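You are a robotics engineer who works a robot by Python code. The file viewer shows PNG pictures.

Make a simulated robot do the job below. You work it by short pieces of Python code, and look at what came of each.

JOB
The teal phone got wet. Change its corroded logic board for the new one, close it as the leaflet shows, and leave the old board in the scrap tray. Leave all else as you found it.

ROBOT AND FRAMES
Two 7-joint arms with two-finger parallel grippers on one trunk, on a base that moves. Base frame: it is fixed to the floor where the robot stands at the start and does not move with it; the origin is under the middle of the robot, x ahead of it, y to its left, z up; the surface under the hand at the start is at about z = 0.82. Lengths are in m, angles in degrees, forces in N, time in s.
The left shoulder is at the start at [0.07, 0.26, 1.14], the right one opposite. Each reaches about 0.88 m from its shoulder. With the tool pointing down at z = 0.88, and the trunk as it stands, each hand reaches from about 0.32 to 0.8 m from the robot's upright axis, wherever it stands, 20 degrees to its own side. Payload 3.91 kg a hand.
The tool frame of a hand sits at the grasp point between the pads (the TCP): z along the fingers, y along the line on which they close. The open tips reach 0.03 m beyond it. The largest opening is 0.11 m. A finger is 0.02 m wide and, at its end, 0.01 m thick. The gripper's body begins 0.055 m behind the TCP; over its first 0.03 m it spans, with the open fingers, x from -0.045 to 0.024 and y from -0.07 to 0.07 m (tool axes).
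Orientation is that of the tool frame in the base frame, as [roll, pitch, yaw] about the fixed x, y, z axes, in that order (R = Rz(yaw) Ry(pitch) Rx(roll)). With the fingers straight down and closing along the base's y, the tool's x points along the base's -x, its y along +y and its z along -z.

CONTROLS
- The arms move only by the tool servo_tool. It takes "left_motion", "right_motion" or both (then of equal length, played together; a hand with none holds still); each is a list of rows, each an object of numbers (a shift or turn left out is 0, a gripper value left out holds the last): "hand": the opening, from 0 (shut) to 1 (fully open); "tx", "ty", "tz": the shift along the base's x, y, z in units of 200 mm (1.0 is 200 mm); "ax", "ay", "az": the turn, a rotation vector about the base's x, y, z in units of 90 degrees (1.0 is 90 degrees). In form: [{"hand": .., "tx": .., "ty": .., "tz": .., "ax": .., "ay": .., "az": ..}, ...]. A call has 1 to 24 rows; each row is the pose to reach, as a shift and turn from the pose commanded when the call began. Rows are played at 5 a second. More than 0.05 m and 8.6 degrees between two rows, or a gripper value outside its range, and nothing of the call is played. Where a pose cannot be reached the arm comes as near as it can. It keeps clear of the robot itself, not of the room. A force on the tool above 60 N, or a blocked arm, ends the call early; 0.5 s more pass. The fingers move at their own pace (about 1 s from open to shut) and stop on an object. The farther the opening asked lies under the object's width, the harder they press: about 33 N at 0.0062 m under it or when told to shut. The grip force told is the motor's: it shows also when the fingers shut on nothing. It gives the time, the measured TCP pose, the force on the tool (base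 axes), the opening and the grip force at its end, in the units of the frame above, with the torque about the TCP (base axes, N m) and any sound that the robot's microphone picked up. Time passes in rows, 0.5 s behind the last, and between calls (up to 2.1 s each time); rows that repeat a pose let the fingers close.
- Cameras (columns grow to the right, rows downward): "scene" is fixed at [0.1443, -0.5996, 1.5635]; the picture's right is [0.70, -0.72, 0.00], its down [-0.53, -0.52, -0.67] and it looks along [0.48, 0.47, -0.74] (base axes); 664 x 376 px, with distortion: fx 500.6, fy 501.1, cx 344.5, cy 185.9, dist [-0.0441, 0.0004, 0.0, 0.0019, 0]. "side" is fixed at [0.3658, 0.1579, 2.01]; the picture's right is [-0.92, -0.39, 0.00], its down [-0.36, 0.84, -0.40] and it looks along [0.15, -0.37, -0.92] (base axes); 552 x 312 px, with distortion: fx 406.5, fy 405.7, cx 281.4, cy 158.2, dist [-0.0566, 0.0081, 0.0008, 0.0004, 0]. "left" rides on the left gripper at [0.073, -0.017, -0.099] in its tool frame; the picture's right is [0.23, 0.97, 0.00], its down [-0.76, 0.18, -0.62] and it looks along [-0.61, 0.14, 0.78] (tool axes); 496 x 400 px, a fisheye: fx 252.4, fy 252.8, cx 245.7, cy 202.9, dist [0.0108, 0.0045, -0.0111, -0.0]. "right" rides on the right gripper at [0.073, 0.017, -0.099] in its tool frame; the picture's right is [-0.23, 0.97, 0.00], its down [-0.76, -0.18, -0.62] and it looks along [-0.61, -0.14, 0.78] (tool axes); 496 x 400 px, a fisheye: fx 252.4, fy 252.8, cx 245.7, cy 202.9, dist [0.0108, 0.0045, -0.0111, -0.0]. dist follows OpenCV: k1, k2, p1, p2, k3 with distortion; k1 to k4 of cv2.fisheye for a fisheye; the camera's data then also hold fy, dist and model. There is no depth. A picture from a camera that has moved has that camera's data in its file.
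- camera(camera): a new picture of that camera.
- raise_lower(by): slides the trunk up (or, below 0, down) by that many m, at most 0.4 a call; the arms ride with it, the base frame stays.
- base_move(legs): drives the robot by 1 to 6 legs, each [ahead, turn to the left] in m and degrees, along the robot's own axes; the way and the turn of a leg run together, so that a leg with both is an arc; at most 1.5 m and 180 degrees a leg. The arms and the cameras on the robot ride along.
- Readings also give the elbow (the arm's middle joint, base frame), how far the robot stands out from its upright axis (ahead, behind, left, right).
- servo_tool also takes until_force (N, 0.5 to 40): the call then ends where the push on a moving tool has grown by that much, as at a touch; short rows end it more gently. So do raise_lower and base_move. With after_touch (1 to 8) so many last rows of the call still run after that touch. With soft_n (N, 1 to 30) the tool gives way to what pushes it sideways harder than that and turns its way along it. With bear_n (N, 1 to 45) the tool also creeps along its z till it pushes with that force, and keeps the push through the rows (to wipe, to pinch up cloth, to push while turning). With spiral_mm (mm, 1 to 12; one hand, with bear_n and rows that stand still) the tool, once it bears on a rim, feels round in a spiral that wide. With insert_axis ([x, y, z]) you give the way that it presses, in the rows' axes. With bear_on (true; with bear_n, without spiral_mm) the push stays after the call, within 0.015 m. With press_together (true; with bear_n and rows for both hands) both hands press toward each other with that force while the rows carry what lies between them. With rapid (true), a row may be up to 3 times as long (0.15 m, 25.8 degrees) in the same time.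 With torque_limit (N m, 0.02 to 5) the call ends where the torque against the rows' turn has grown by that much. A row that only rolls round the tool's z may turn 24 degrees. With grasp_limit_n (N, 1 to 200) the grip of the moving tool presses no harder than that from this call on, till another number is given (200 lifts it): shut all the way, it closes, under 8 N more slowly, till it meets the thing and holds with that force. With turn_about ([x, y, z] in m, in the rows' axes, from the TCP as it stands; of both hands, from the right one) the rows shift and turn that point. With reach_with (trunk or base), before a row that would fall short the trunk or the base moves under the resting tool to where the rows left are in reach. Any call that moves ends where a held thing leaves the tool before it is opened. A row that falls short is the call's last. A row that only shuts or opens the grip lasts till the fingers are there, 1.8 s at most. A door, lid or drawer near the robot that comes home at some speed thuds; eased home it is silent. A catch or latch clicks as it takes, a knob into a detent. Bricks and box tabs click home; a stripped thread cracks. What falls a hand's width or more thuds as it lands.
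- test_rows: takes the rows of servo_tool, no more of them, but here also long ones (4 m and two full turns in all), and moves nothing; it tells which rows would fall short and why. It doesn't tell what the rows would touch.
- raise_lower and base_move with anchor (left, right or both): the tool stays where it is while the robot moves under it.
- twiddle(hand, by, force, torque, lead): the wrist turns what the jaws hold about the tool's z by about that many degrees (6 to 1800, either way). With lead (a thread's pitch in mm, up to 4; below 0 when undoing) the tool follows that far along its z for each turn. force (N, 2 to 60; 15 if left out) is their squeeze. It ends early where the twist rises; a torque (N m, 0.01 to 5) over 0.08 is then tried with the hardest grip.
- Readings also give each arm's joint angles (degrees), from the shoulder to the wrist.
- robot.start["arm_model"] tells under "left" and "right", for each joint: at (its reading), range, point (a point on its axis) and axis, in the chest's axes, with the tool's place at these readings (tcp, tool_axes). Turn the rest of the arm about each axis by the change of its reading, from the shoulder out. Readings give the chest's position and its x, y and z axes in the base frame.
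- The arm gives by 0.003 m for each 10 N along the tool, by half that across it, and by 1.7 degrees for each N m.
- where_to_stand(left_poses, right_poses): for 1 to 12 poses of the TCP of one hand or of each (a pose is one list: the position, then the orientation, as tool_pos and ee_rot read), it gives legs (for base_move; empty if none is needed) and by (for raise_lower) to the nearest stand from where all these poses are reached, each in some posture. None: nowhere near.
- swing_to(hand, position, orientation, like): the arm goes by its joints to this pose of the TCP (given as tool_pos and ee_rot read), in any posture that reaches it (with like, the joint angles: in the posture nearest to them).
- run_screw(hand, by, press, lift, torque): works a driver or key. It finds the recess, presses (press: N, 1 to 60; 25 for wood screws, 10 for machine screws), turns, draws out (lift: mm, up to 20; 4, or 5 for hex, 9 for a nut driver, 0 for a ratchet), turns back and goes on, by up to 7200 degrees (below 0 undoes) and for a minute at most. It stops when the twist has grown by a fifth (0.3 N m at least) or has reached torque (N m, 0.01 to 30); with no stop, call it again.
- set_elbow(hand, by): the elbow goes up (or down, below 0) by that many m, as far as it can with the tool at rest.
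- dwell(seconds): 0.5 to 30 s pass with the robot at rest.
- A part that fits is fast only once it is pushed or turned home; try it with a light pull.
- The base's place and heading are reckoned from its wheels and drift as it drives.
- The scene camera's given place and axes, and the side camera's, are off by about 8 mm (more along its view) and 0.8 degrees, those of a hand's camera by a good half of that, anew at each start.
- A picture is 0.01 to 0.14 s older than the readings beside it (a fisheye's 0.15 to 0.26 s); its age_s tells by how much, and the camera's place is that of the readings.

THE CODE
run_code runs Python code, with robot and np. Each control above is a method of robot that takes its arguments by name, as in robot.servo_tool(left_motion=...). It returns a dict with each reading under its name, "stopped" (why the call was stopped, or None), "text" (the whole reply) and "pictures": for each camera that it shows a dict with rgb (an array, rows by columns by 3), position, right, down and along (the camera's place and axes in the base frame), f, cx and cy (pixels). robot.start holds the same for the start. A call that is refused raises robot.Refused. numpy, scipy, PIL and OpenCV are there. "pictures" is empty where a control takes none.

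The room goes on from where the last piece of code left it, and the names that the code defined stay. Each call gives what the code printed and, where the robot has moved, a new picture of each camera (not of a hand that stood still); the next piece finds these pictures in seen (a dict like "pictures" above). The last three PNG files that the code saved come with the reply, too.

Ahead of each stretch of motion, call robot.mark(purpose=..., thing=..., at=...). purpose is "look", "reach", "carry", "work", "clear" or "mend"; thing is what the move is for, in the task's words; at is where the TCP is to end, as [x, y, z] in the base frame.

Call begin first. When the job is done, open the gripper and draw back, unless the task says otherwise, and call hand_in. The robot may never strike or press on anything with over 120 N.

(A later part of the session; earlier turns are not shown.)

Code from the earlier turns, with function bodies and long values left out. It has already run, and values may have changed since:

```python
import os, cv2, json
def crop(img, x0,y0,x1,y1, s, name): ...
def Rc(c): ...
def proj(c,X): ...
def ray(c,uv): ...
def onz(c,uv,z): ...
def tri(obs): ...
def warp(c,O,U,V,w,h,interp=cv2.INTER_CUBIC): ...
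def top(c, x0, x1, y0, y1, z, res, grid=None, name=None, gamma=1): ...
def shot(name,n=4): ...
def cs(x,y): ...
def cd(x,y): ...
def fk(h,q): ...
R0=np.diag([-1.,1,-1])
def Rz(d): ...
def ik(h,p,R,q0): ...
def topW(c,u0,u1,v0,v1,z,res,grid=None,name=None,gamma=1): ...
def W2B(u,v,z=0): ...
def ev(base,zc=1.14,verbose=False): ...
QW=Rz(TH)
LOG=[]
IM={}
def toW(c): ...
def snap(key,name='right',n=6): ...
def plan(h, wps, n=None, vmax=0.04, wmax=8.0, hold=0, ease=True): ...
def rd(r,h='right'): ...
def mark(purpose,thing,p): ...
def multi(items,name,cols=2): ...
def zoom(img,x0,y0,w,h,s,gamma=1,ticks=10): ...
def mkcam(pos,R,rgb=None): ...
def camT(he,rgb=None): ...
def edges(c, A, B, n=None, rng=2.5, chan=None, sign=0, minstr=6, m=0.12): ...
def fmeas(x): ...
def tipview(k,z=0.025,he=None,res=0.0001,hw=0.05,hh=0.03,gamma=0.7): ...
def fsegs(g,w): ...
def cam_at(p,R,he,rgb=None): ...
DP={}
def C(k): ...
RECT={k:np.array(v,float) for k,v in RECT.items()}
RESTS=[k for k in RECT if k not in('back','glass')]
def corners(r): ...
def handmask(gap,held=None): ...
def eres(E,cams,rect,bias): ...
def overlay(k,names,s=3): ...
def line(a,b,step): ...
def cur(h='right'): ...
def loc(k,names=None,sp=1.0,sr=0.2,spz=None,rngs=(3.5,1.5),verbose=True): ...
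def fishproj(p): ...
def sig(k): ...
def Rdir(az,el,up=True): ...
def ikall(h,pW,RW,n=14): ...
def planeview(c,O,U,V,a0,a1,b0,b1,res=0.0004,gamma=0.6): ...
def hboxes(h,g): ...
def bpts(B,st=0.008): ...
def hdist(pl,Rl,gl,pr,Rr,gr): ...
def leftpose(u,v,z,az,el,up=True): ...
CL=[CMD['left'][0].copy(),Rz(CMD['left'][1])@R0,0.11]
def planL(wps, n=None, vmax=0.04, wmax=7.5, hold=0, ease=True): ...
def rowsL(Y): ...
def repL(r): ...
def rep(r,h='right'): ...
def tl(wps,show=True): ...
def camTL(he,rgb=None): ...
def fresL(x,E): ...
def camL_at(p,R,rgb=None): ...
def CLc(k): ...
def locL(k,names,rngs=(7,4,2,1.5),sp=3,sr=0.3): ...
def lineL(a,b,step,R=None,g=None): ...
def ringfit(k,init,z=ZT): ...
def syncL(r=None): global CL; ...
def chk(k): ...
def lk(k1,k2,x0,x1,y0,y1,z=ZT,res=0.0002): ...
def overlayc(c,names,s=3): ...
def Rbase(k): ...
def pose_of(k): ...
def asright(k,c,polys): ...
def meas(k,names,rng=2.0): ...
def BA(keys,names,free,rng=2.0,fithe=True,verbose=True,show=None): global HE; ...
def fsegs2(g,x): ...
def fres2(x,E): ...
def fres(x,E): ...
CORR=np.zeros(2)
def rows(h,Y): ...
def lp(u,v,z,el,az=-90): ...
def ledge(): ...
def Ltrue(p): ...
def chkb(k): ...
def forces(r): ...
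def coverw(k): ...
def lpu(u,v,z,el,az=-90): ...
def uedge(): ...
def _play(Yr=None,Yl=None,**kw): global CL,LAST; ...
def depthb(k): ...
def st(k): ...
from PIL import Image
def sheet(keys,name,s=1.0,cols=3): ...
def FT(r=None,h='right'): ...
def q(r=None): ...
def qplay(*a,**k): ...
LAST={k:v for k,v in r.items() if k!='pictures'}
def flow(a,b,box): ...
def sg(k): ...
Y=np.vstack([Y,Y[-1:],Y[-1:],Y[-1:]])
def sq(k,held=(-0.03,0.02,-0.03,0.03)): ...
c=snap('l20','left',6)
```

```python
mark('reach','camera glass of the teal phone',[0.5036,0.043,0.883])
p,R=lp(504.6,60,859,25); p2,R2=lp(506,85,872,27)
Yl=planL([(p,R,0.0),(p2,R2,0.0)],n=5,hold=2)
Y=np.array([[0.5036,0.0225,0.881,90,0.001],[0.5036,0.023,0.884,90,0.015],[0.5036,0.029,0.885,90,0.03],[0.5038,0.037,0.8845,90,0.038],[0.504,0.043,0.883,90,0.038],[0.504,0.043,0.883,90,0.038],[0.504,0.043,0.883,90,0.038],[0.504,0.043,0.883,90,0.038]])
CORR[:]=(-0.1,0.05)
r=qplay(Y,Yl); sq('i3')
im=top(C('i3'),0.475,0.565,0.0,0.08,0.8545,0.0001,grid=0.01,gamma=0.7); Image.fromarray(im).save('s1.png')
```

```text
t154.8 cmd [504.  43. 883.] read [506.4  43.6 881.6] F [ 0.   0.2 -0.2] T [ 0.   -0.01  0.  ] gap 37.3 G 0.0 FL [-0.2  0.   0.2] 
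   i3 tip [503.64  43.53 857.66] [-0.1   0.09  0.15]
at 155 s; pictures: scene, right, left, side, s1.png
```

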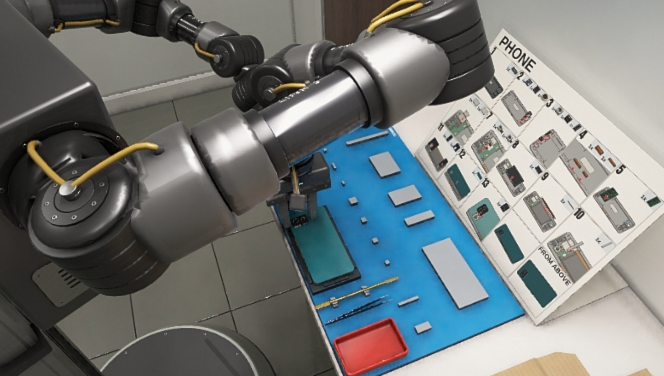

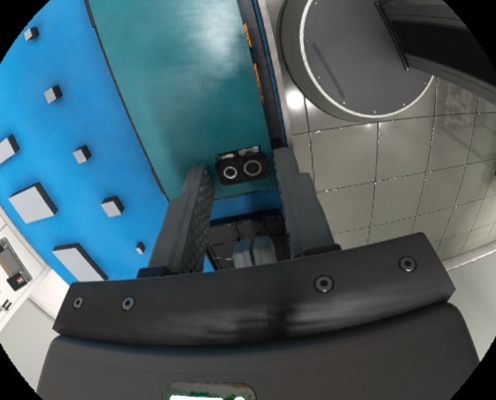

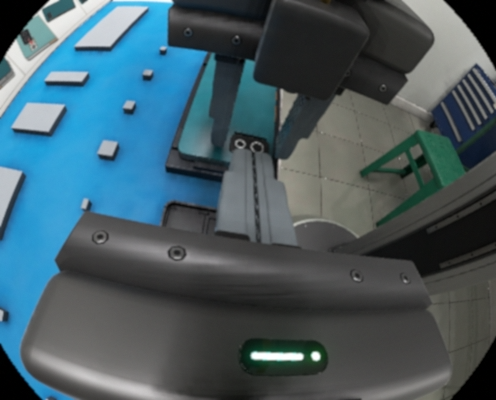

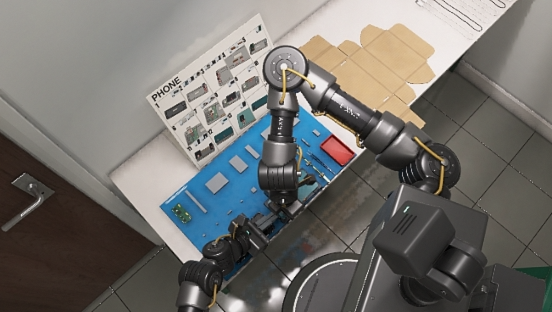

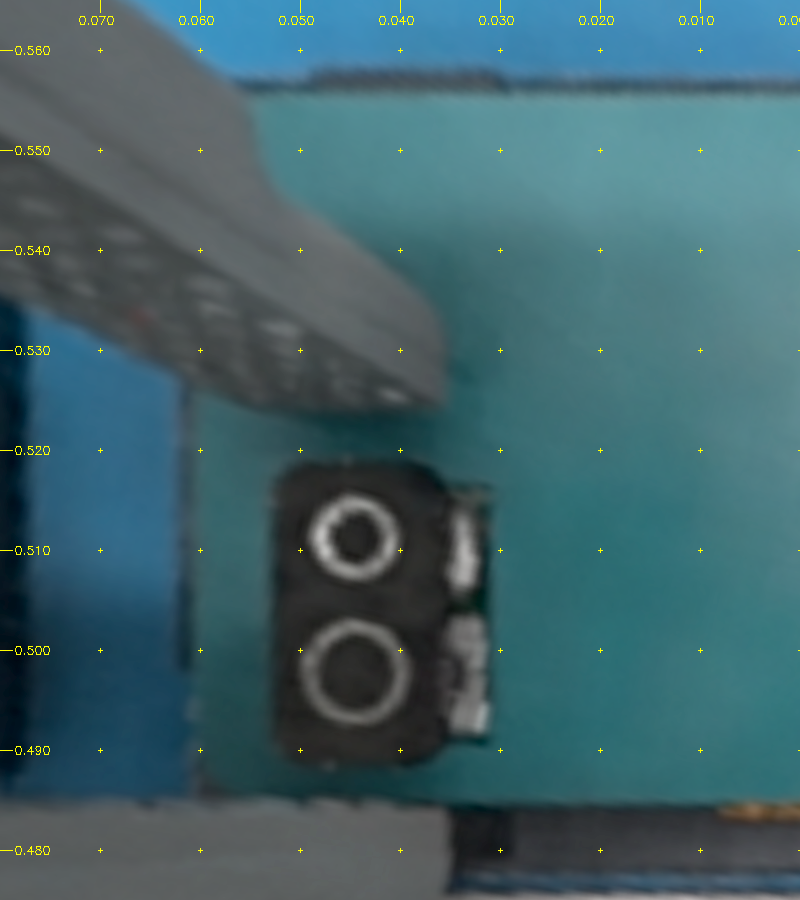

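```python
Y=np.array([[0.5040,0.0434,0.881,90,0.0345],[0.5040,0.0436,0.8795,90,0.0345],[0.5040,0.0436,0.8784,90,0.0345],[0.5040,0.0436,0.8784,90,0.0345],[0.5040,0.0436,0.8784,90,0.0],[0.5040,0.0436,0.8784,90,0.0],[0.5040,0.0436,0.8784,90,0.0]])
r=qplay(Y,grasp_limit_n=8); sg('i4')
if r['right_finger_gap']>0.028:
    mark('carry','camera glass of the teal phone',[0.616,-0.218,0.866])
    Y=np.array([[0.504,0.0436,0.880,90,0],[0.505,0.042,0.885,90,0],[0.508,0.037,0.892,90,0],[0.508,0.037,0.892,90,0]])
    r=qplay(Y); sg('i5')
```

```text
t156.8 cmd [504.   43.6 878.4] read [507.1  44.6 876.4] F [ 0.4 -0.   3.3] T [ 0.01 -0.04 -0.06] gap 30.6 G 6.1 FL [ 0.2 -0.1  0.2] 
   i4 tip [504.33  44.71 853.3 ] [-0.01  0.04  0.13] [array([-0.53, -7.72,  3.42]), array([-0.51,  5.88,  4.63])]
t157.8 cmd [508.  37. 892.] read [511.6  38.5 890.8] F [ 0.3  0.1 -0.2] T [0.03 0.   0.01] gap 30.6 G 6.1 FL [-0.2  1.7 -0.2] 
   i5 tip [507.63  38.2  865.57] [0.02 0.06 0.16] [array([-0.53, -7.71,  3.41]), array([-0.5 ,  5.87,  4.63])]
at 158 s; pictures: scene, right, side
```

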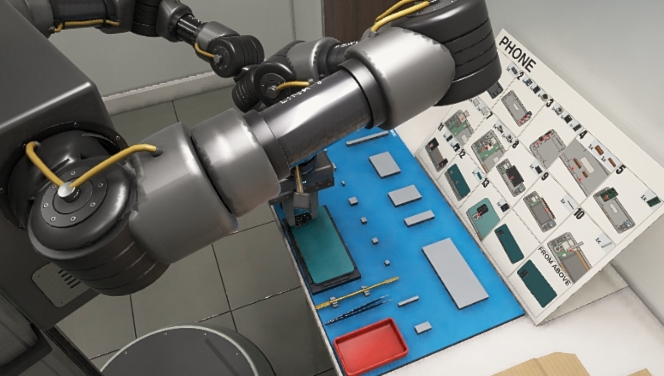

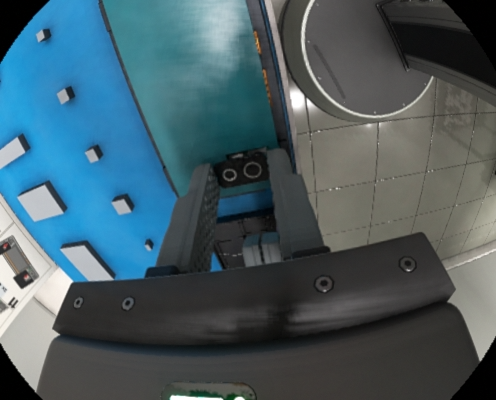

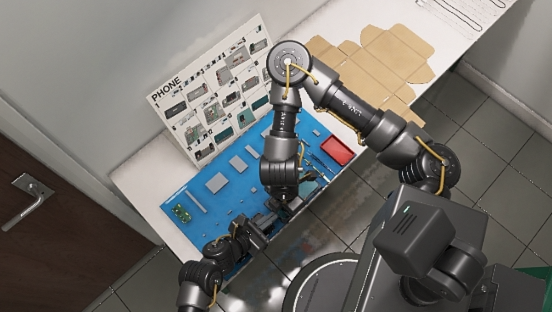

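```python
print({k:np.round(v,1) for k,v in RECT.items()}); print(RESTS)
Y=plan('right',[(0.53,-0.01,0.905,90,0),(0.60,-0.18,0.90,90,0),(0.616,-0.2185,0.877,90,0)],hold=2)
r=qplay(Y); snap('j0'); IM['j0']['held']=(-0.012,0.012,-0.02,0.02)
```

```text
{'R_cover': array([ 712.1, -148.8,   55.1,  126.9,  841. ,   -0. ]), 'R_low': array([712.4, -24.3,  55.3,  15.4, 841. ,  -0. ]), 'R_up': array([712.6,  35.3,  55.3,  33.5, 841. ,  -0. ]), 'R_batt': array([713. , 125. ,  43.4,  59.4, 841. ,  -0. ]), 'R_flex': array([712.5, 209.9,  93.5,   7.1, 841. ,  -0. ]), 's4': array([616.3,  60.4,  13.5,  13.6, 841. ,  -0. ]), 's3': array([616.1,  10.5,   8.6,   9.5, 841. ,  -0. ]), 's2': array([615.9, -39.2,   8.5,   8.4, 841. ,  -0. ]), 's1': array([615.9, -88.9,   6.5,   6.4, 841. ,  -0. ]), 'R_brk': array([ 615.6, -168.4,   34.3,    4. ,  841. ,   -0. ]), 'R_glass': array([ 615.7, -218.1,   22.8,   11.2,  841. ,   -0. ]), 't3': array([616.5, 159.9,   3.9,  15.1, 841. ,  -0. ]), 'back': array([520.5, -14.1,  71.9, 151.5, 852.5,   0. ]), 'glass': array([503.6,  38.3,  30.5,  18.2, 854. ,   0.1])}
['R_cover', 'R_low', 'R_up', 'R_batt', 'R_flex', 's4', 's3', 's2', 's1', 'R_brk', 'R_glass', 't3']
t160.3 cmd [ 616.  -218.5  877. ] read [ 619.9 -215.8  874.1] F [ 0.2 -0.4 -0.3] T [-0.02  0.02 -0.01] gap 30.6 G 6.2 FL [ 0.  -0.1 -0.2]
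at 160 s; pictures: scene, right, side
```

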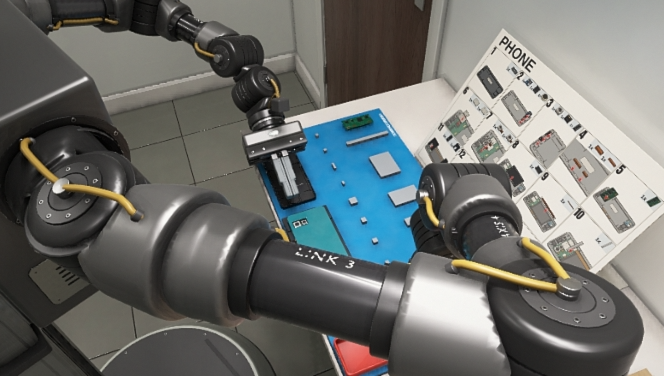

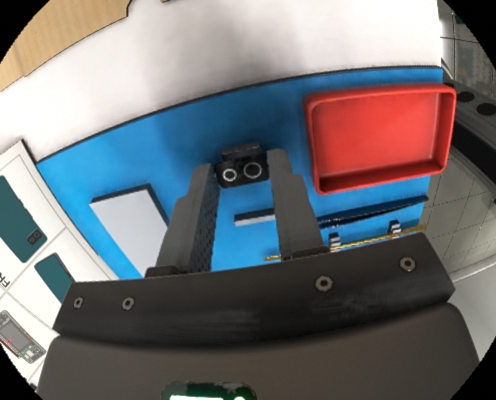

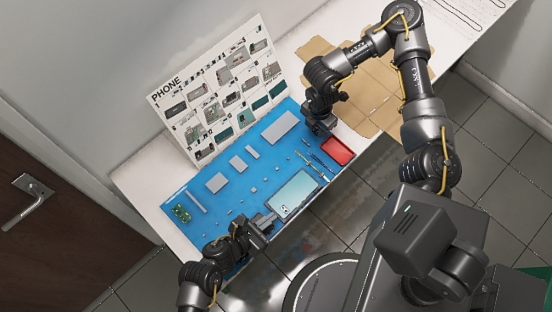

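```python
loc('j0',['R_cover','R_brk','R_glass'],3,0.3,3,rngs=(6,3,1.5))
def ov(k,names,box,s=4,gamma=0.7,extra=()):
    x0,y0,w,h=box; im=zoom(IM[k]['rgb'],x0,y0,w,h,s,gamma=gamma,ticks=0); c=C(k)
    for P in [corners(RECT[n]) for n in names]+list(extra):
        P=np.array(P)
        for j in range(len(P)):
            t=np.linspace(0,1,12)[:,None]; uv=proj(c,P[j]+t*(P[(j+1)%len(P)]-P[j])); ok=uv[:,0]>-900
            if ok.sum()>1: cv2.polylines(im,[np.round((uv[ok]-[x0,y0])*s*16).astype(np.int32)],False,(255,255,0),1,cv2.LINE_AA,4)
    return im
Image.fromarray(ov('j0',['R_cover','R_brk','R_glass'],(70,110,280,180),4)).save('s1.png')
```

```text
j0 d [ 0.02  2.97 -0.7  -0.39  0.22  0.24] sd [0.23 0.45 0.47 0.32 0.15 0.18] n 82 mad 0.11 tip [ 615.92 -215.69  851.3 ]
at 160 s; pictures: s1.png
```

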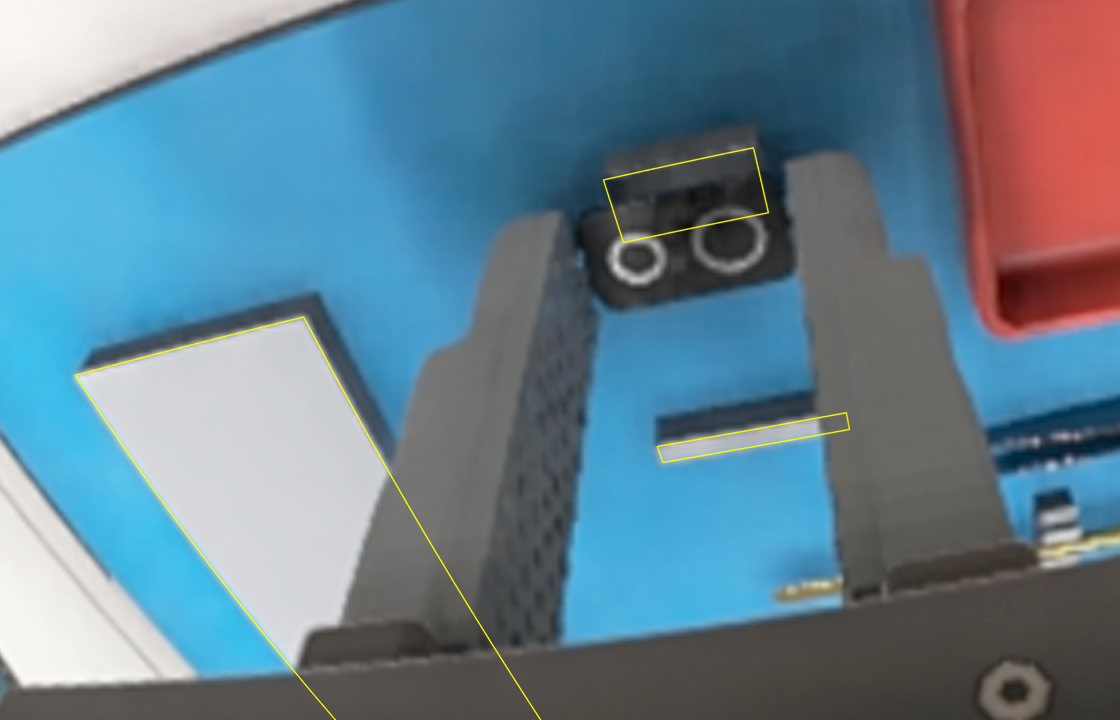

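```python
Y=np.array([[0.6159,-0.2205,0.873,90,0],[0.6158,-0.2214,0.869,90,0],[0.6158,-0.2214,0.8672,90,0],[0.6158,-0.2214,0.8666,90,0],[0.6158,-0.2214,0.8666,90,0],[0.6158,-0.2214,0.8666,90,0]])
CORR[:]=(0.2,-0.1)
r=qplay(Y); snap('j1',n=4); IM['j1']['held']=(-0.012,0.012,-0.02,0.02); DP['j1']=DP['j0'].copy(); loc('j1',['R_cover','R_brk'],3,0.3,3); print(ringfit('j1',[(-0.5,-7.7,3.4),(-0.5,5.9,4.6)]))
```

```text
t161.6 cmd [ 615.8 -221.4  866.6] read [ 619.4 -219.7  865.5] F [-0.5  0.4  1.2] T [-0.04  0.01 -0.04] gap 30.6 G 6.3 FL [-0.3 -0.1 -0.4] 
j1 d [-0.53  2.44  0.19 -0.25  0.12  0.24] sd [0.22 0.4  0.43 0.27 0.14 0.18] n 82 mad 0.11 tip [ 615.21 -219.07  841.79]
[array([-0.74, -7.75,  3.43]), array([-0.79,  5.85,  4.64])]
at 162 s; pictures: scene, right, side
```

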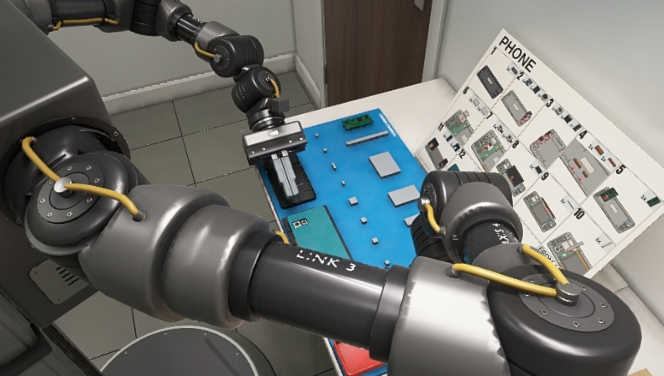

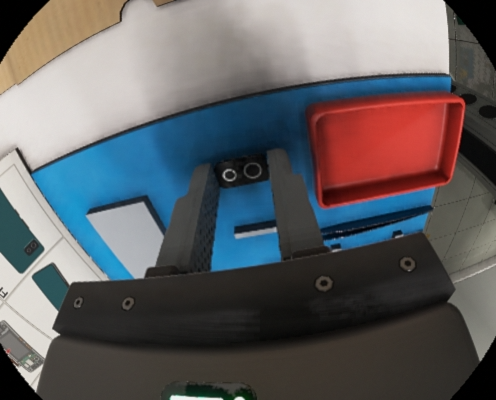

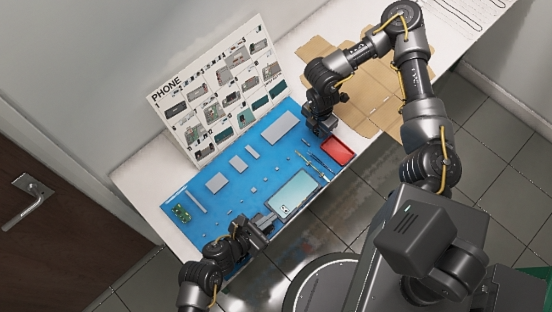

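```python
PLACE={'glass':cur().copy()}
mark('clear','camera glass of the teal phone',[0.6158,-0.2214,0.880])
r=qplay(np.array([[0.6158,-0.2214,0.8666,90,0.038]]*2+[[0.6158,-0.2214,0.8675,90,0.038]]))
snap('j2',n=3)
mark('reach','back cover of the teal phone',[0.570,-0.014,0.8775])
Y=plan('right',[(0.6158,-0.2205,0.880,91,0.038),(0.61,-0.18,0.898,108,0.025),(0.58,-0.05,0.898,168,0.004),(0.570,-0.0155,0.882,180,0.001)],hold=2)
print(len(Y),min(hdist(CL[0],CL[1],CL[2],y[:3],Rz(y[3])@R0,y[4]) for y in Y))
r=qplay(Y); snap('k0'); loc('k0',RESTS,3,0.4,3,rngs=(6,3,1.5))
Image.fromarray(ov('k0',RESTS+['back'],(0,0,496,300),2.5)).save('s1.png')
```

```text
t162.9 cmd [ 615.8 -221.4  867.5] read [ 617.4 -220.3  866.1] F [ 0.2 -0.4 -0.1] T [ 0.01  0.02 -0.02] gap 37.6 G 0.1 FL [-0.3  0.5 -0.6] 
17 68.96080684523673
t166.5 cmd [570.  -15.5 882. ] read [572.3 -14.4 881.3] F [-0.2  0.4 -0.5] T [0.01 0.03 0.  ] gap 0.0 G 11.2 FL [ 0.1  0.1 -0. ] 
k0 d [-0.22  1.93 -1.09 -0.32 -0.28 -0.11] sd [0.08 0.05 0.11 0.03 0.1  0.02] n 193 mad 0.07 tip [569.91 -13.7  855.91]
at 167 s; pictures: scene, right, side, s1.png
```

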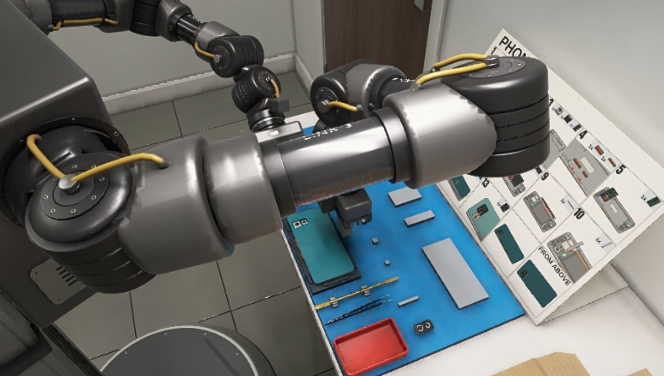

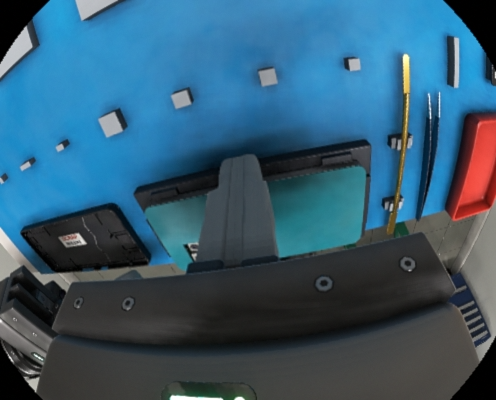

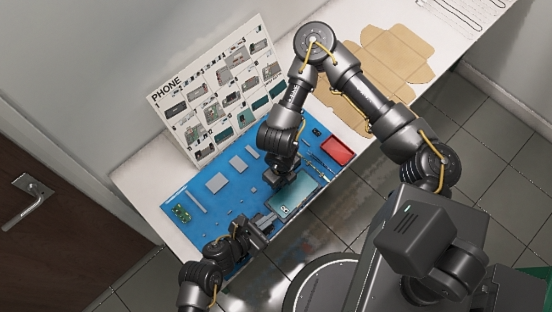

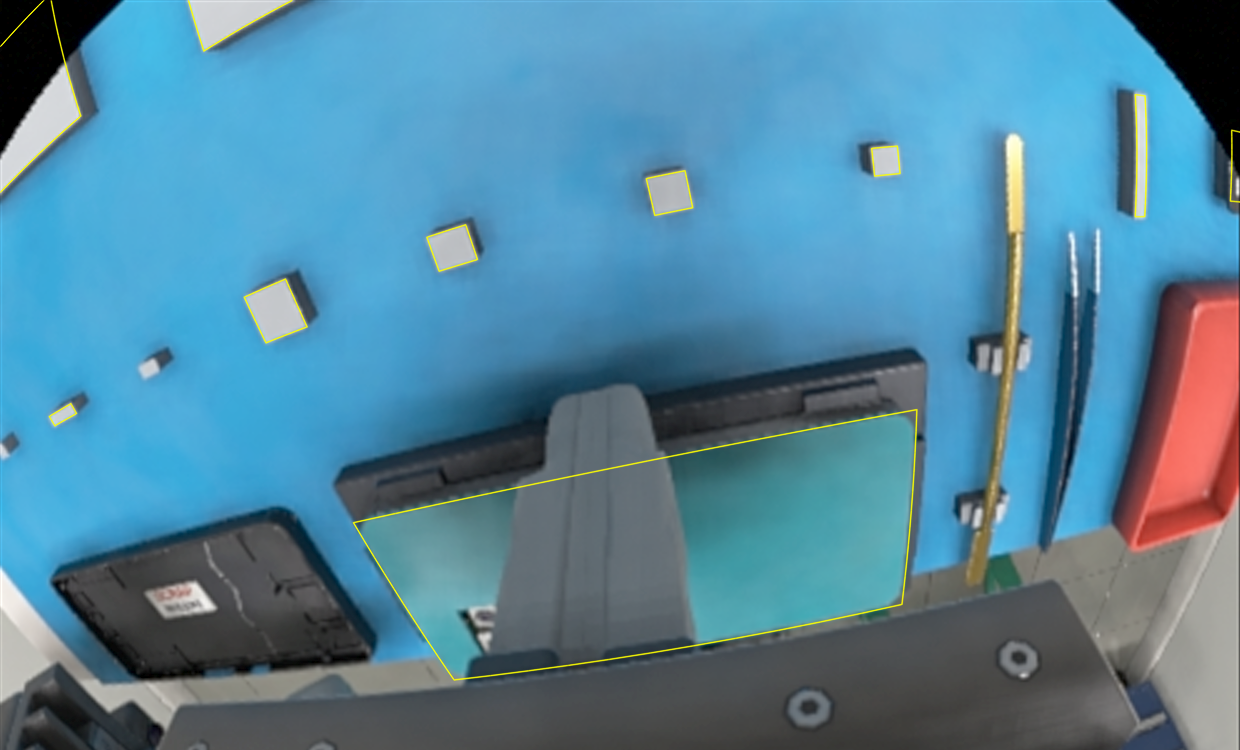

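```python
CORR[:]=(0.25,0.3)
Y=np.array([[0.5685,-0.0157,0.880,180,0.001],[0.5678,-0.0157,0.8785,180,0.001],[0.5678,-0.0157,0.8785,180,0.001],[0.5678,-0.0157,0.8785,180,0.001]])
r=qplay(Y)
def sq(k,held=None,names=None,n=4):
    c=snap(k,n=n); IM[k]['held']=held
    rd=QW.T@np.array(LAST['right_tool_pos'])*1000-np.array([2.6,1.0,-0.5]); cm=IM[k]['cmd']
    if np.linalg.norm(rd-cm[0]*1000)>2.5: IM[k]['cmd']=[rd/1000,cm[1],cm[2]]
    a=loc(k,names or RESTS,spz=4,sp=3,sr=0.5,verbose=False,rngs=(5,2.5,1.5)); print('  ',k,'tip',(a*1000).round(2),DP[k][3:].round(2)); return a*1000
sq('k1')
```

```text
t167.5 cmd [567.8 -15.7 878.5] read [570.6 -15.3 876.9] F [-0.7  0.8 -0.4] T [ 0.03 -0.01  0.01] gap 0.0 G 11.9 FL [ 0.8 -0.  -0.5] 
   k1 tip [567.43 -14.06 852.1 ] [ 0.48 -0.   -0.22]
at 167 s; pictures: scene, right, side
```

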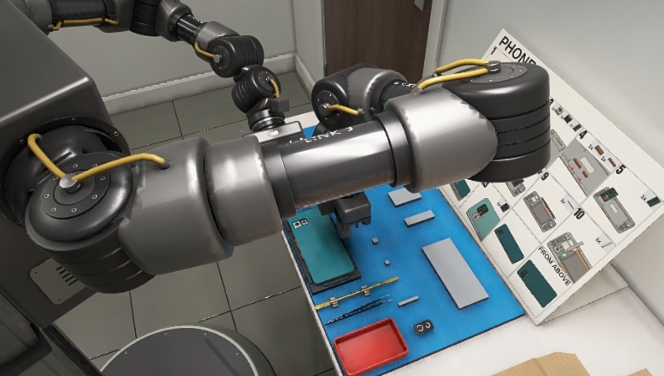

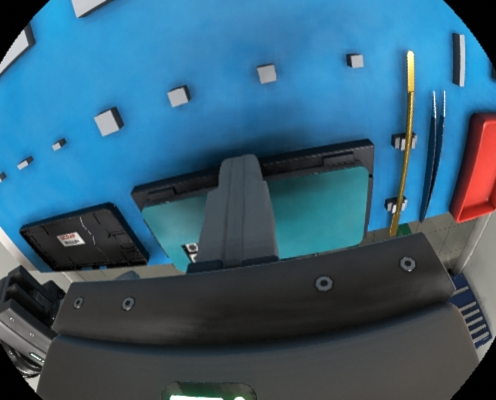

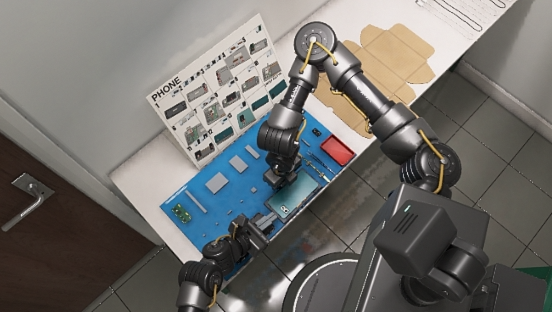

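```python
CORR[:]=(-0.3,0.0)
mark('work','back cover of the teal phone',[0.560,-0.0157,0.879])
Y=np.array([[0.5673,-0.0157,0.8790,180,0.001],[0.5665,-0.0157,0.8790,180,0.001],[0.5652,-0.0157,0.8790,180,0.001],[0.5652,-0.0157,0.8790,180,0.001],[0.5652,-0.0157,0.8790,180,0.001]])
r=qplay(Y); sq('k2')
```

```text
t169.1 cmd [565.2 -15.7 879. ] read [567.3 -15.  877.7] F [ 0.8 -0.2  0.8] T [ 0.01 -0.05  0.04] gap 0.0 G 11.9 FL [-0.  -0.2  0.2] 
   k2 tip [565.01 -14.41 852.61] [-0.02  0.17 -0.21]
at 169 s; pictures: scene, side
```

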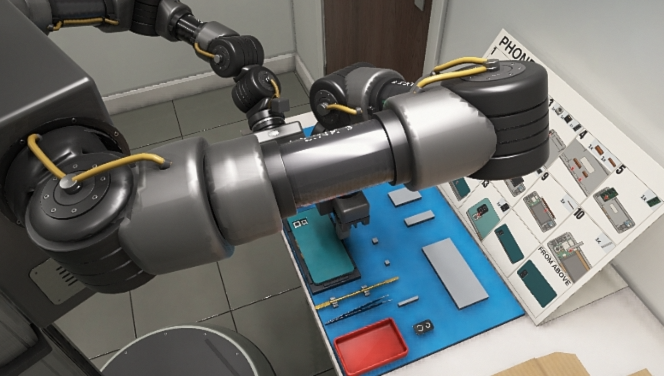

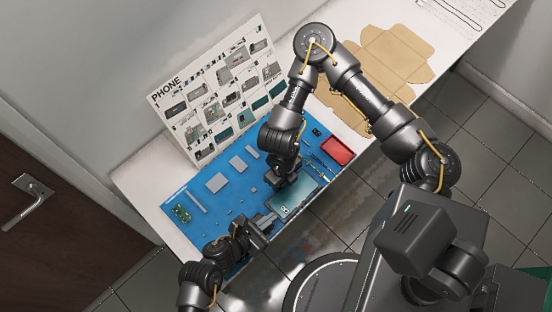

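```python
for i,(u,z) in enumerate([(0.5620,0.8783),(0.560,0.8778),(0.558,0.8778),(0.5562,0.8778)]):
    Y=line(cur(),[u,-0.0157,z,180,0.001],0.0011); r=qplay(np.vstack([Y,Y[-1:],Y[-1:]])); sq('k%d'%(3+i))
    if r['stopped'] or 'heard' in r['text'] or FT(r)[0][0]<3: break
```

```text
t170.2 cmd [562.  -15.7 878.3] read [565.6 -14.8 877.2] F [ 2.3 -1.2  3.9] T [ 0.   -0.01  0.05] gap 0.0 G 11.6 FL [0.3 0.3 0. ] 
   k3 tip [561.98 -14.09 852.51] [-0.03  0.05 -0.22]
at 170 s; pictures: scene, side
```

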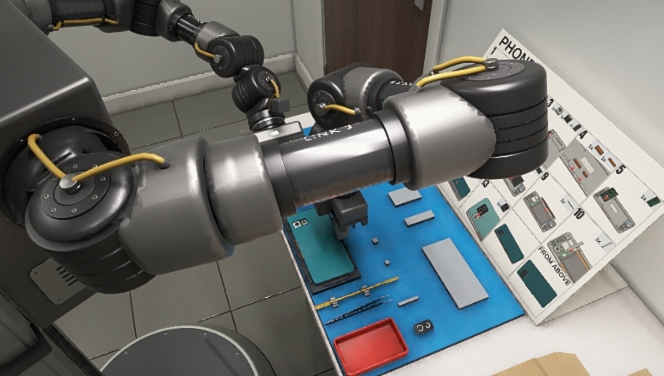

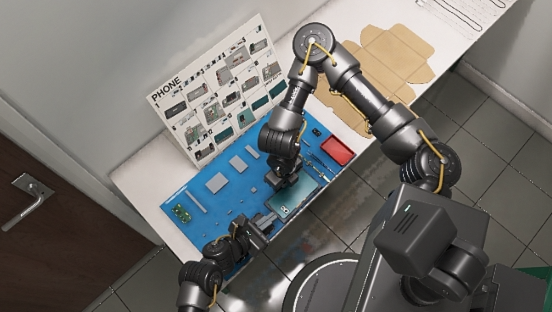

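```python
ims=[top(C(k),0.53,0.575,-0.10,0.07,0.8531,0.00012,grid=0.01,gamma=0.6) for k in ['k0','k2','k3']]
Image.fromarray(np.vstack(ims)).save('s1.png')
def cedge(k,A,B,z=853.1,rng=3,chan=(-1,0.7,0.3)):
    c=C(k); t,uv,nn,st_=edges(c,np.r_[A,z]/1000,np.r_[B,z]/1000,rng=rng,chan=chan,m=0.0,minstr=2); return np.median(np.atleast_2d(onz(c,uv,z/1000)),0)[:2]*1000
for k in ['k0','k1','k2','k3']: print(k,cedge(k,[556,-75],[556,-40],rng=6).round(2),cedge(k,[556,15],[556,45],rng=6).round(2))
```

```text
k0 [557.16 -57.4 ] [557.52  29.61]
k1 [557.22 -57.41] [557.62  29.54]
k2 [557.15 -57.4 ] [557.62  29.62]
k3 [557.17 -57.4 ] [557.54  29.67]
at 170 s; pictures: s1.png
```

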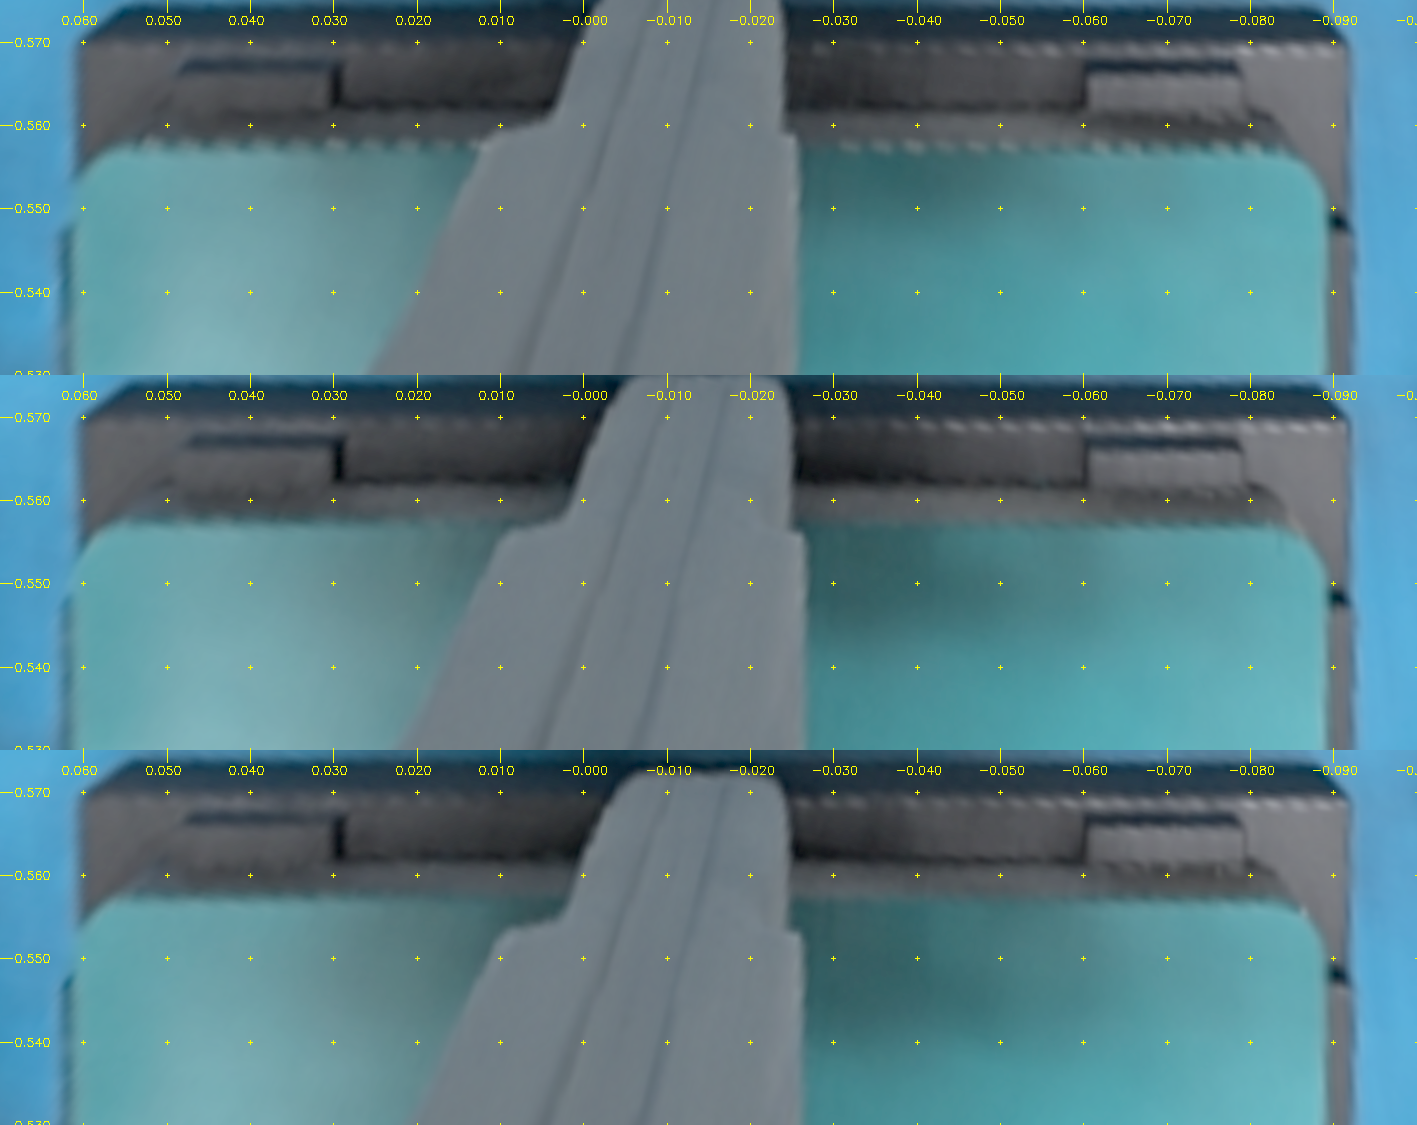

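```python
mark('mend','back cover of the teal phone',[0.5675,-0.0157,0.8782])
Y=np.array([[0.5635,-0.0157,0.8795,180,0.001],[0.568,-0.0157,0.8795,180,0.001],[0.5685,-0.0157,0.8782,180,0.001],[0.5678,-0.0157,0.8781,180,0.001],[0.5678,-0.0157,0.8781,180,0.001],[0.5678,-0.0157,0.8781,180,0.001]])
r=qplay(Y); sq('k4')
```

```text
t171.5 cmd [567.8 -15.7 878.1] read [570.7 -14.  877. ] F [-0.3  0.1 -0. ] T [ 0.   -0.01 -0.05] gap 0.0 G 11.9 FL [ 0.8 -0.1 -0. ] 
   k4 tip [567.27 -13.93 851.92] [-0.01  0.21 -0.23]
at 172 s; pictures: scene, right, side
```

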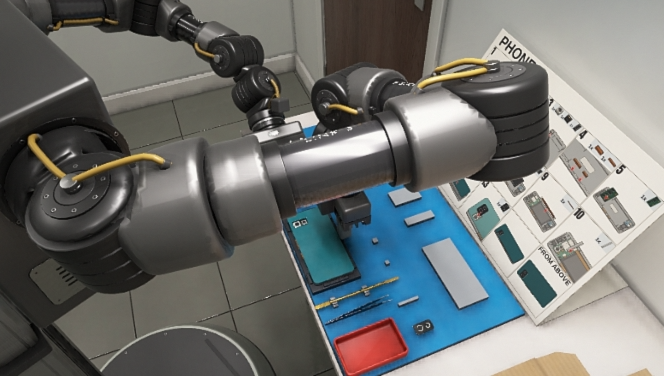

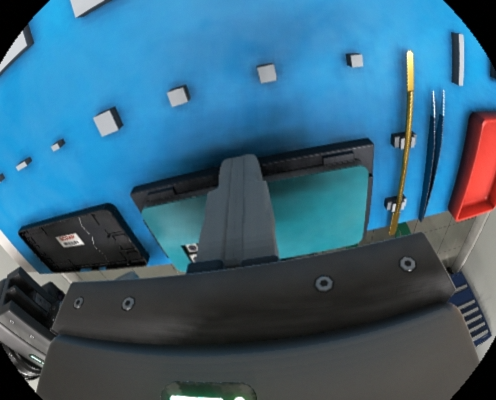

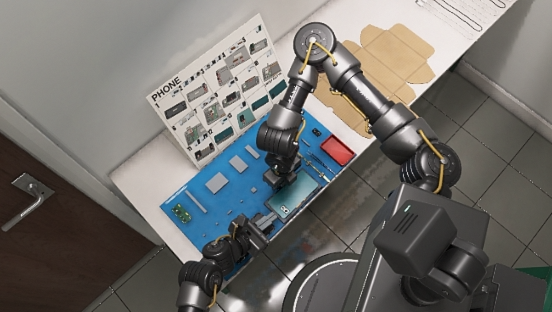

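```python
mark('work','back cover of the teal phone',[0.558,-0.0157,0.8775])
for i,(u,z) in enumerate([(0.5635,0.8778),(0.5615,0.8772),(0.5595,0.8772),(0.5575,0.8772)]):
    Y=line(cur(),[u,-0.0157,z,180,0.001],0.0012); r=qplay(np.vstack([Y,Y[-1:],Y[-1:]])); a=sq('k%d'%(5+i))
    if r['stopped'] or 'heard' in r['text'] or (FT(r)[0][0]<3 and i>0) or a[0]<563.5: break
```

```text
t172.8 cmd [563.5 -15.7 877.8] read [569.4 -14.5 876.6] F [ 6.9  0.6 -0.1] T [ 0.02 -0.22 -0.04] gap 0.0 G 11.3 FL [-0.4 -0.4  0. ] 
   k5 tip [565.58 -14.21 852.23] [ 0.05 -0.28 -0.22]
t173.7 cmd [561.5 -15.7 877.2] read [569.2 -14.2 876.3] F [11.6  0.1  2.6] T [-0.01 -0.32  0.01] gap 0.0 G 11.6 FL [ 0.1 -0.3  0.1] 
   k6 tip [565.49 -14.05 851.7 ] [ 0.03 -0.55 -0.3 ]
t174.6 cmd [559.5 -15.7 877.2] read [567.1 -14.4 877.6] F [16.4 -0.4  3.5] T [-0.02 -0.43  0.01] gap 0.0 G 10.9 FL [-0.3 -0.  -0.1] 
   k7 tip [565.38 -13.98 851.68] [ 0.06 -0.92 -0.39]
t175.5 cmd [557.5 -15.7 877.2] read [567.9 -12.7 876.8] F [18.6 -0.7  4.1] T [-0.03 -0.54 -0.01] gap 0.0 G 11.3 FL [-0.4  0.2 -0.1] 
   k8 tip [565.36 -13.47 851.74] [ 0.04 -1.07 -0.38]
at 176 s; pictures: scene, side
```

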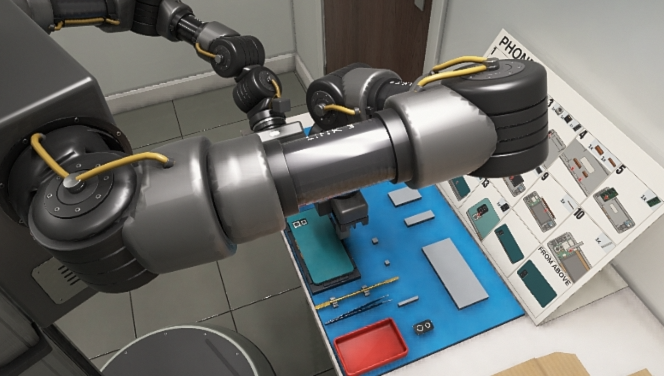

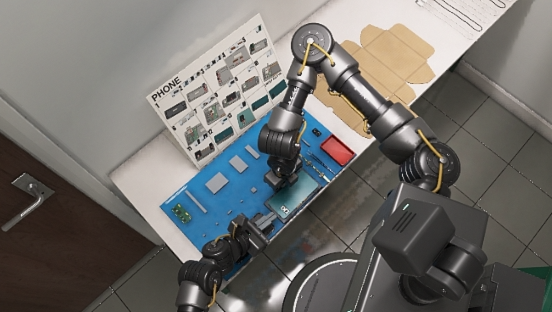

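```python
for i,(u,z) in enumerate([(0.5575,0.8783),(0.5575,0.8791),(0.5575,0.8799)]):
    r=qplay(np.array([[u,-0.0157,z,180,0.001]]*4)); a=sq('k%d'%(9+i))
    if r['stopped'] or 'heard' in r['text'] or FT(r)[0][0]<5 or a[2]>852.05: break
```

```text
t176.4 cmd [557.5 -15.7 878.3] read [567.8 -12.9 876.9] F [18.5  0.5  0.7] T [ 0.06 -0.56 -0.01] gap 0.0 G 11.2 FL [ 0.4 -0.1 -0.2] 
   k9 tip [565.36 -13.51 851.91] [ 0.11 -1.11 -0.39]
t177.3 cmd [557.5 -15.7 879.1] read [568.2 -13.7 878. ] F [18.5  0.4  1.2] T [ 0.   -0.53  0.  ] gap 0.0 G 11.0 FL [ 0.4 -0.1  0.4] 
   k10 tip [565.26 -13.54 853.  ] [ 0.11 -1.08 -0.38]
at 177 s; pictures: scene, side
```

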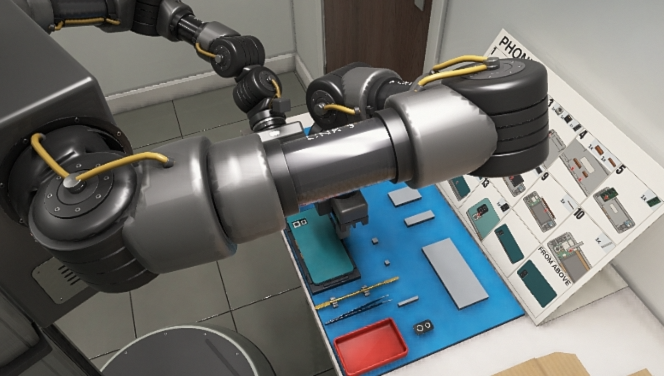

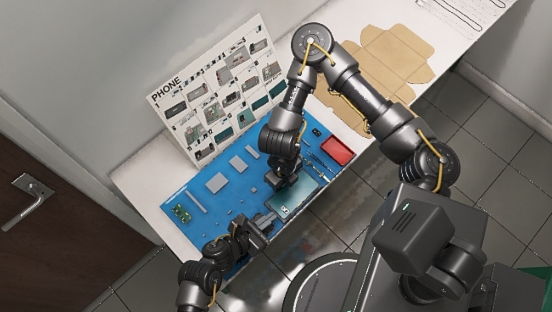

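```python
for i,(u,v,z) in enumerate([(0.5575,-0.0157,0.8772),(0.5555,-0.0157,0.8770),(0.5535,-0.0157,0.8768),(0.5515,-0.0157,0.8766)]):
    Y=line(cur(),[u,v,z,180,0.001],0.0011); CORR[:]=(0,0.25); r=qplay(np.vstack([Y,Y[-1:],Y[-1:]])); a=sq('k%d'%(11+i))
    if r['stopped'] or 'heard' in r['text'] or FT(r)[0][0]<8 or a[0]<563.5 or FT(r)[0][0]>33: break
```

```text
t178.2 cmd [557.5 -15.7 877.2] read [567.5 -13.4 877. ] F [19.7  0.3  3.5] T [-0.   -0.51 -0.02] gap 0.0 G 11.6 FL [0.2 0.6 0.6] 
   k11 tip [565.36 -13.53 851.8 ] [ 0.12 -1.16 -0.4 ]
t179.2 cmd [555.5 -15.7 877. ] read [567.2 -13.4 877. ] F [21.9  0.3  4.2] T [-0.02 -0.58  0.01] gap 0.0 G 11.3 FL [-0.3 -0.2  0. ] 
   k12 tip [565.31 -13.59 851.83] [ 0.14 -1.43 -0.46]
t180.0 cmd [553.5 -15.7 876.8] read [567.5 -14.3 877.5] F [23.2  0.5  3.8] T [ 0.01 -0.65  0.  ] gap 0.0 G 11.6 FL [-0.5 -0.4 -0.6] 
   k13 tip [565.28 -13.5  851.61] [ 0.1  -0.9  -0.17]
t181.0 cmd [551.5 -15.7 876.6] read [563.4 -13.9 876.8] F [25.8 -0.7  6.6] T [-0.03 -0.64  0.  ] gap 0.0 G 11.0 FL [ 0.4 -0.8  0.3] 
   k14 tip [561.04 -13.35 852.04] [ 0.11 -0.53  0.12]
at 181 s; pictures: scene, right, side
```

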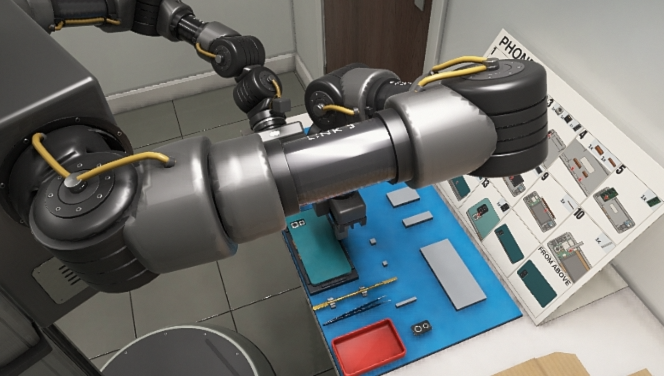

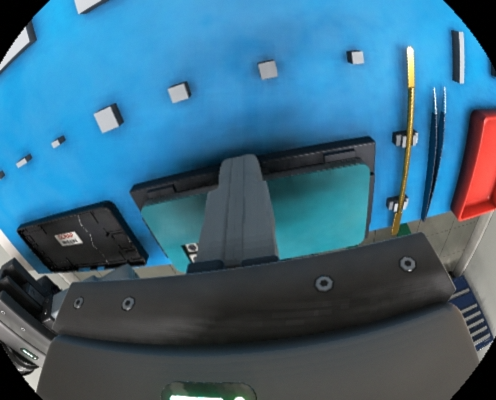

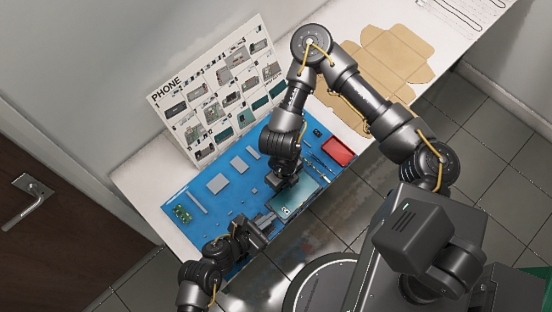

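```python
print(LAST['text'][-420:])
DP['k14']=DP['k13'].copy(); IM['k14']['cmd']=IM['k13']['cmd']; loc('k14',RESTS,3,0.5,3,rngs=(3,1.5))
ims=[top(C(k),0.53,0.575,-0.10,0.07,0.8531,0.00012,grid=0.01,gamma=0.6) for k in ['k4','k13','k14']]
Image.fromarray(np.vstack(ims)).save('s1.png')
for k in ['k4','k5','k6','k8','k10','k11','k12','k13','k14']: print(k,cedge(k,[556,-75],[556,-40],rng=6).round(2),cedge(k,[556,15],[556,45],rng=6).round(2))
for L in LOG[-6:]: print(L[2]['robot x, y, heading'],L[2]['chest position'],L[2]['right_joint angles'])
```

```text
nt angles: [98.0, 32.5, -118.4, 129.8, -67.2, -10.3, 26.8]
right_elbow: [0.5212, -0.4402, 1.2376]
right joints allow a turn about the tool's z of: [140.0, -190.0]
trunk travel left (down, up): [-0.718, 0.222]
robot x, y, heading: [0.1216, -0.0024, 0.1]
stands out: [0.524, 0.284, 0.404, 0.519]
chest position: [0.1232, -0.0019, 1.2067]
chest axes: [[1.0, -0.0002, -0.0027], [0.0002, 1.0, 0.0012], [0.0027, -0.0012, 1.0]]
k14 d [-0.02  2.15 -1.33  0.1  -0.96 -0.13] sd [0.08 0.05 0.13 0.03 0.11 0.02] n 176 mad 0.08 tip [565.28 -13.12 851.68]
k4 [557.23 -57.39] [557.48  29.63]
k5 [556.61 -57.45] [557.1   29.73]
k6 [556.75 -57.42] [556.97  29.78]
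k8 [556.64 -57.44] [556.9   29.73]
k10 [555.76 -57.52] [556.12  29.96]
k11 [556.56 -57.43] [556.9   29.76]
k12 [556.6  -57.45] [556.93  29.76]
k13 [556.73 -57.43] [557.08  29.73]
k14 [556.68 -57.44] [556.95  29.73]
[0.1216, -0.0024, 0.1] [0.1226, -0.0016, 1.2068] [98.2, 32.7, -118.7, 129.5, -67.1, -10.7, 26.2]
[0.1216, -0.0024, 0.1] [0.1226, -0.0015, 1.2069] [98.3, 32.7, -118.6, 129.6, -67.2, -10.5, 26.3]
[0.1216, -0.0024, 0.1] [0.1225, -0.0015, 1.2069] [98.1, 32.7, -118.6, 129.5, -67.2, -10.7, 26.2]
[0.1217, -0.0024, 0.1] [0.1232, -0.0017, 1.2066] [98.1, 32.8, -118.6, 129.5, -67.1, -10.5, 26.0]
[0.1216, -0.0024, 0.1] [0.1232, -0.0019, 1.2067] [98.1, 32.7, -118.5, 129.7, -67.2, -10.5, 26.2]
[0.1216, -0.0024, 0.1] [0.1232, -0.0019, 1.2067] [98.0, 32.5, -118.4, 129.8, -67.2, -10.3, 26.8]
at 181 s; pictures: s1.png
```

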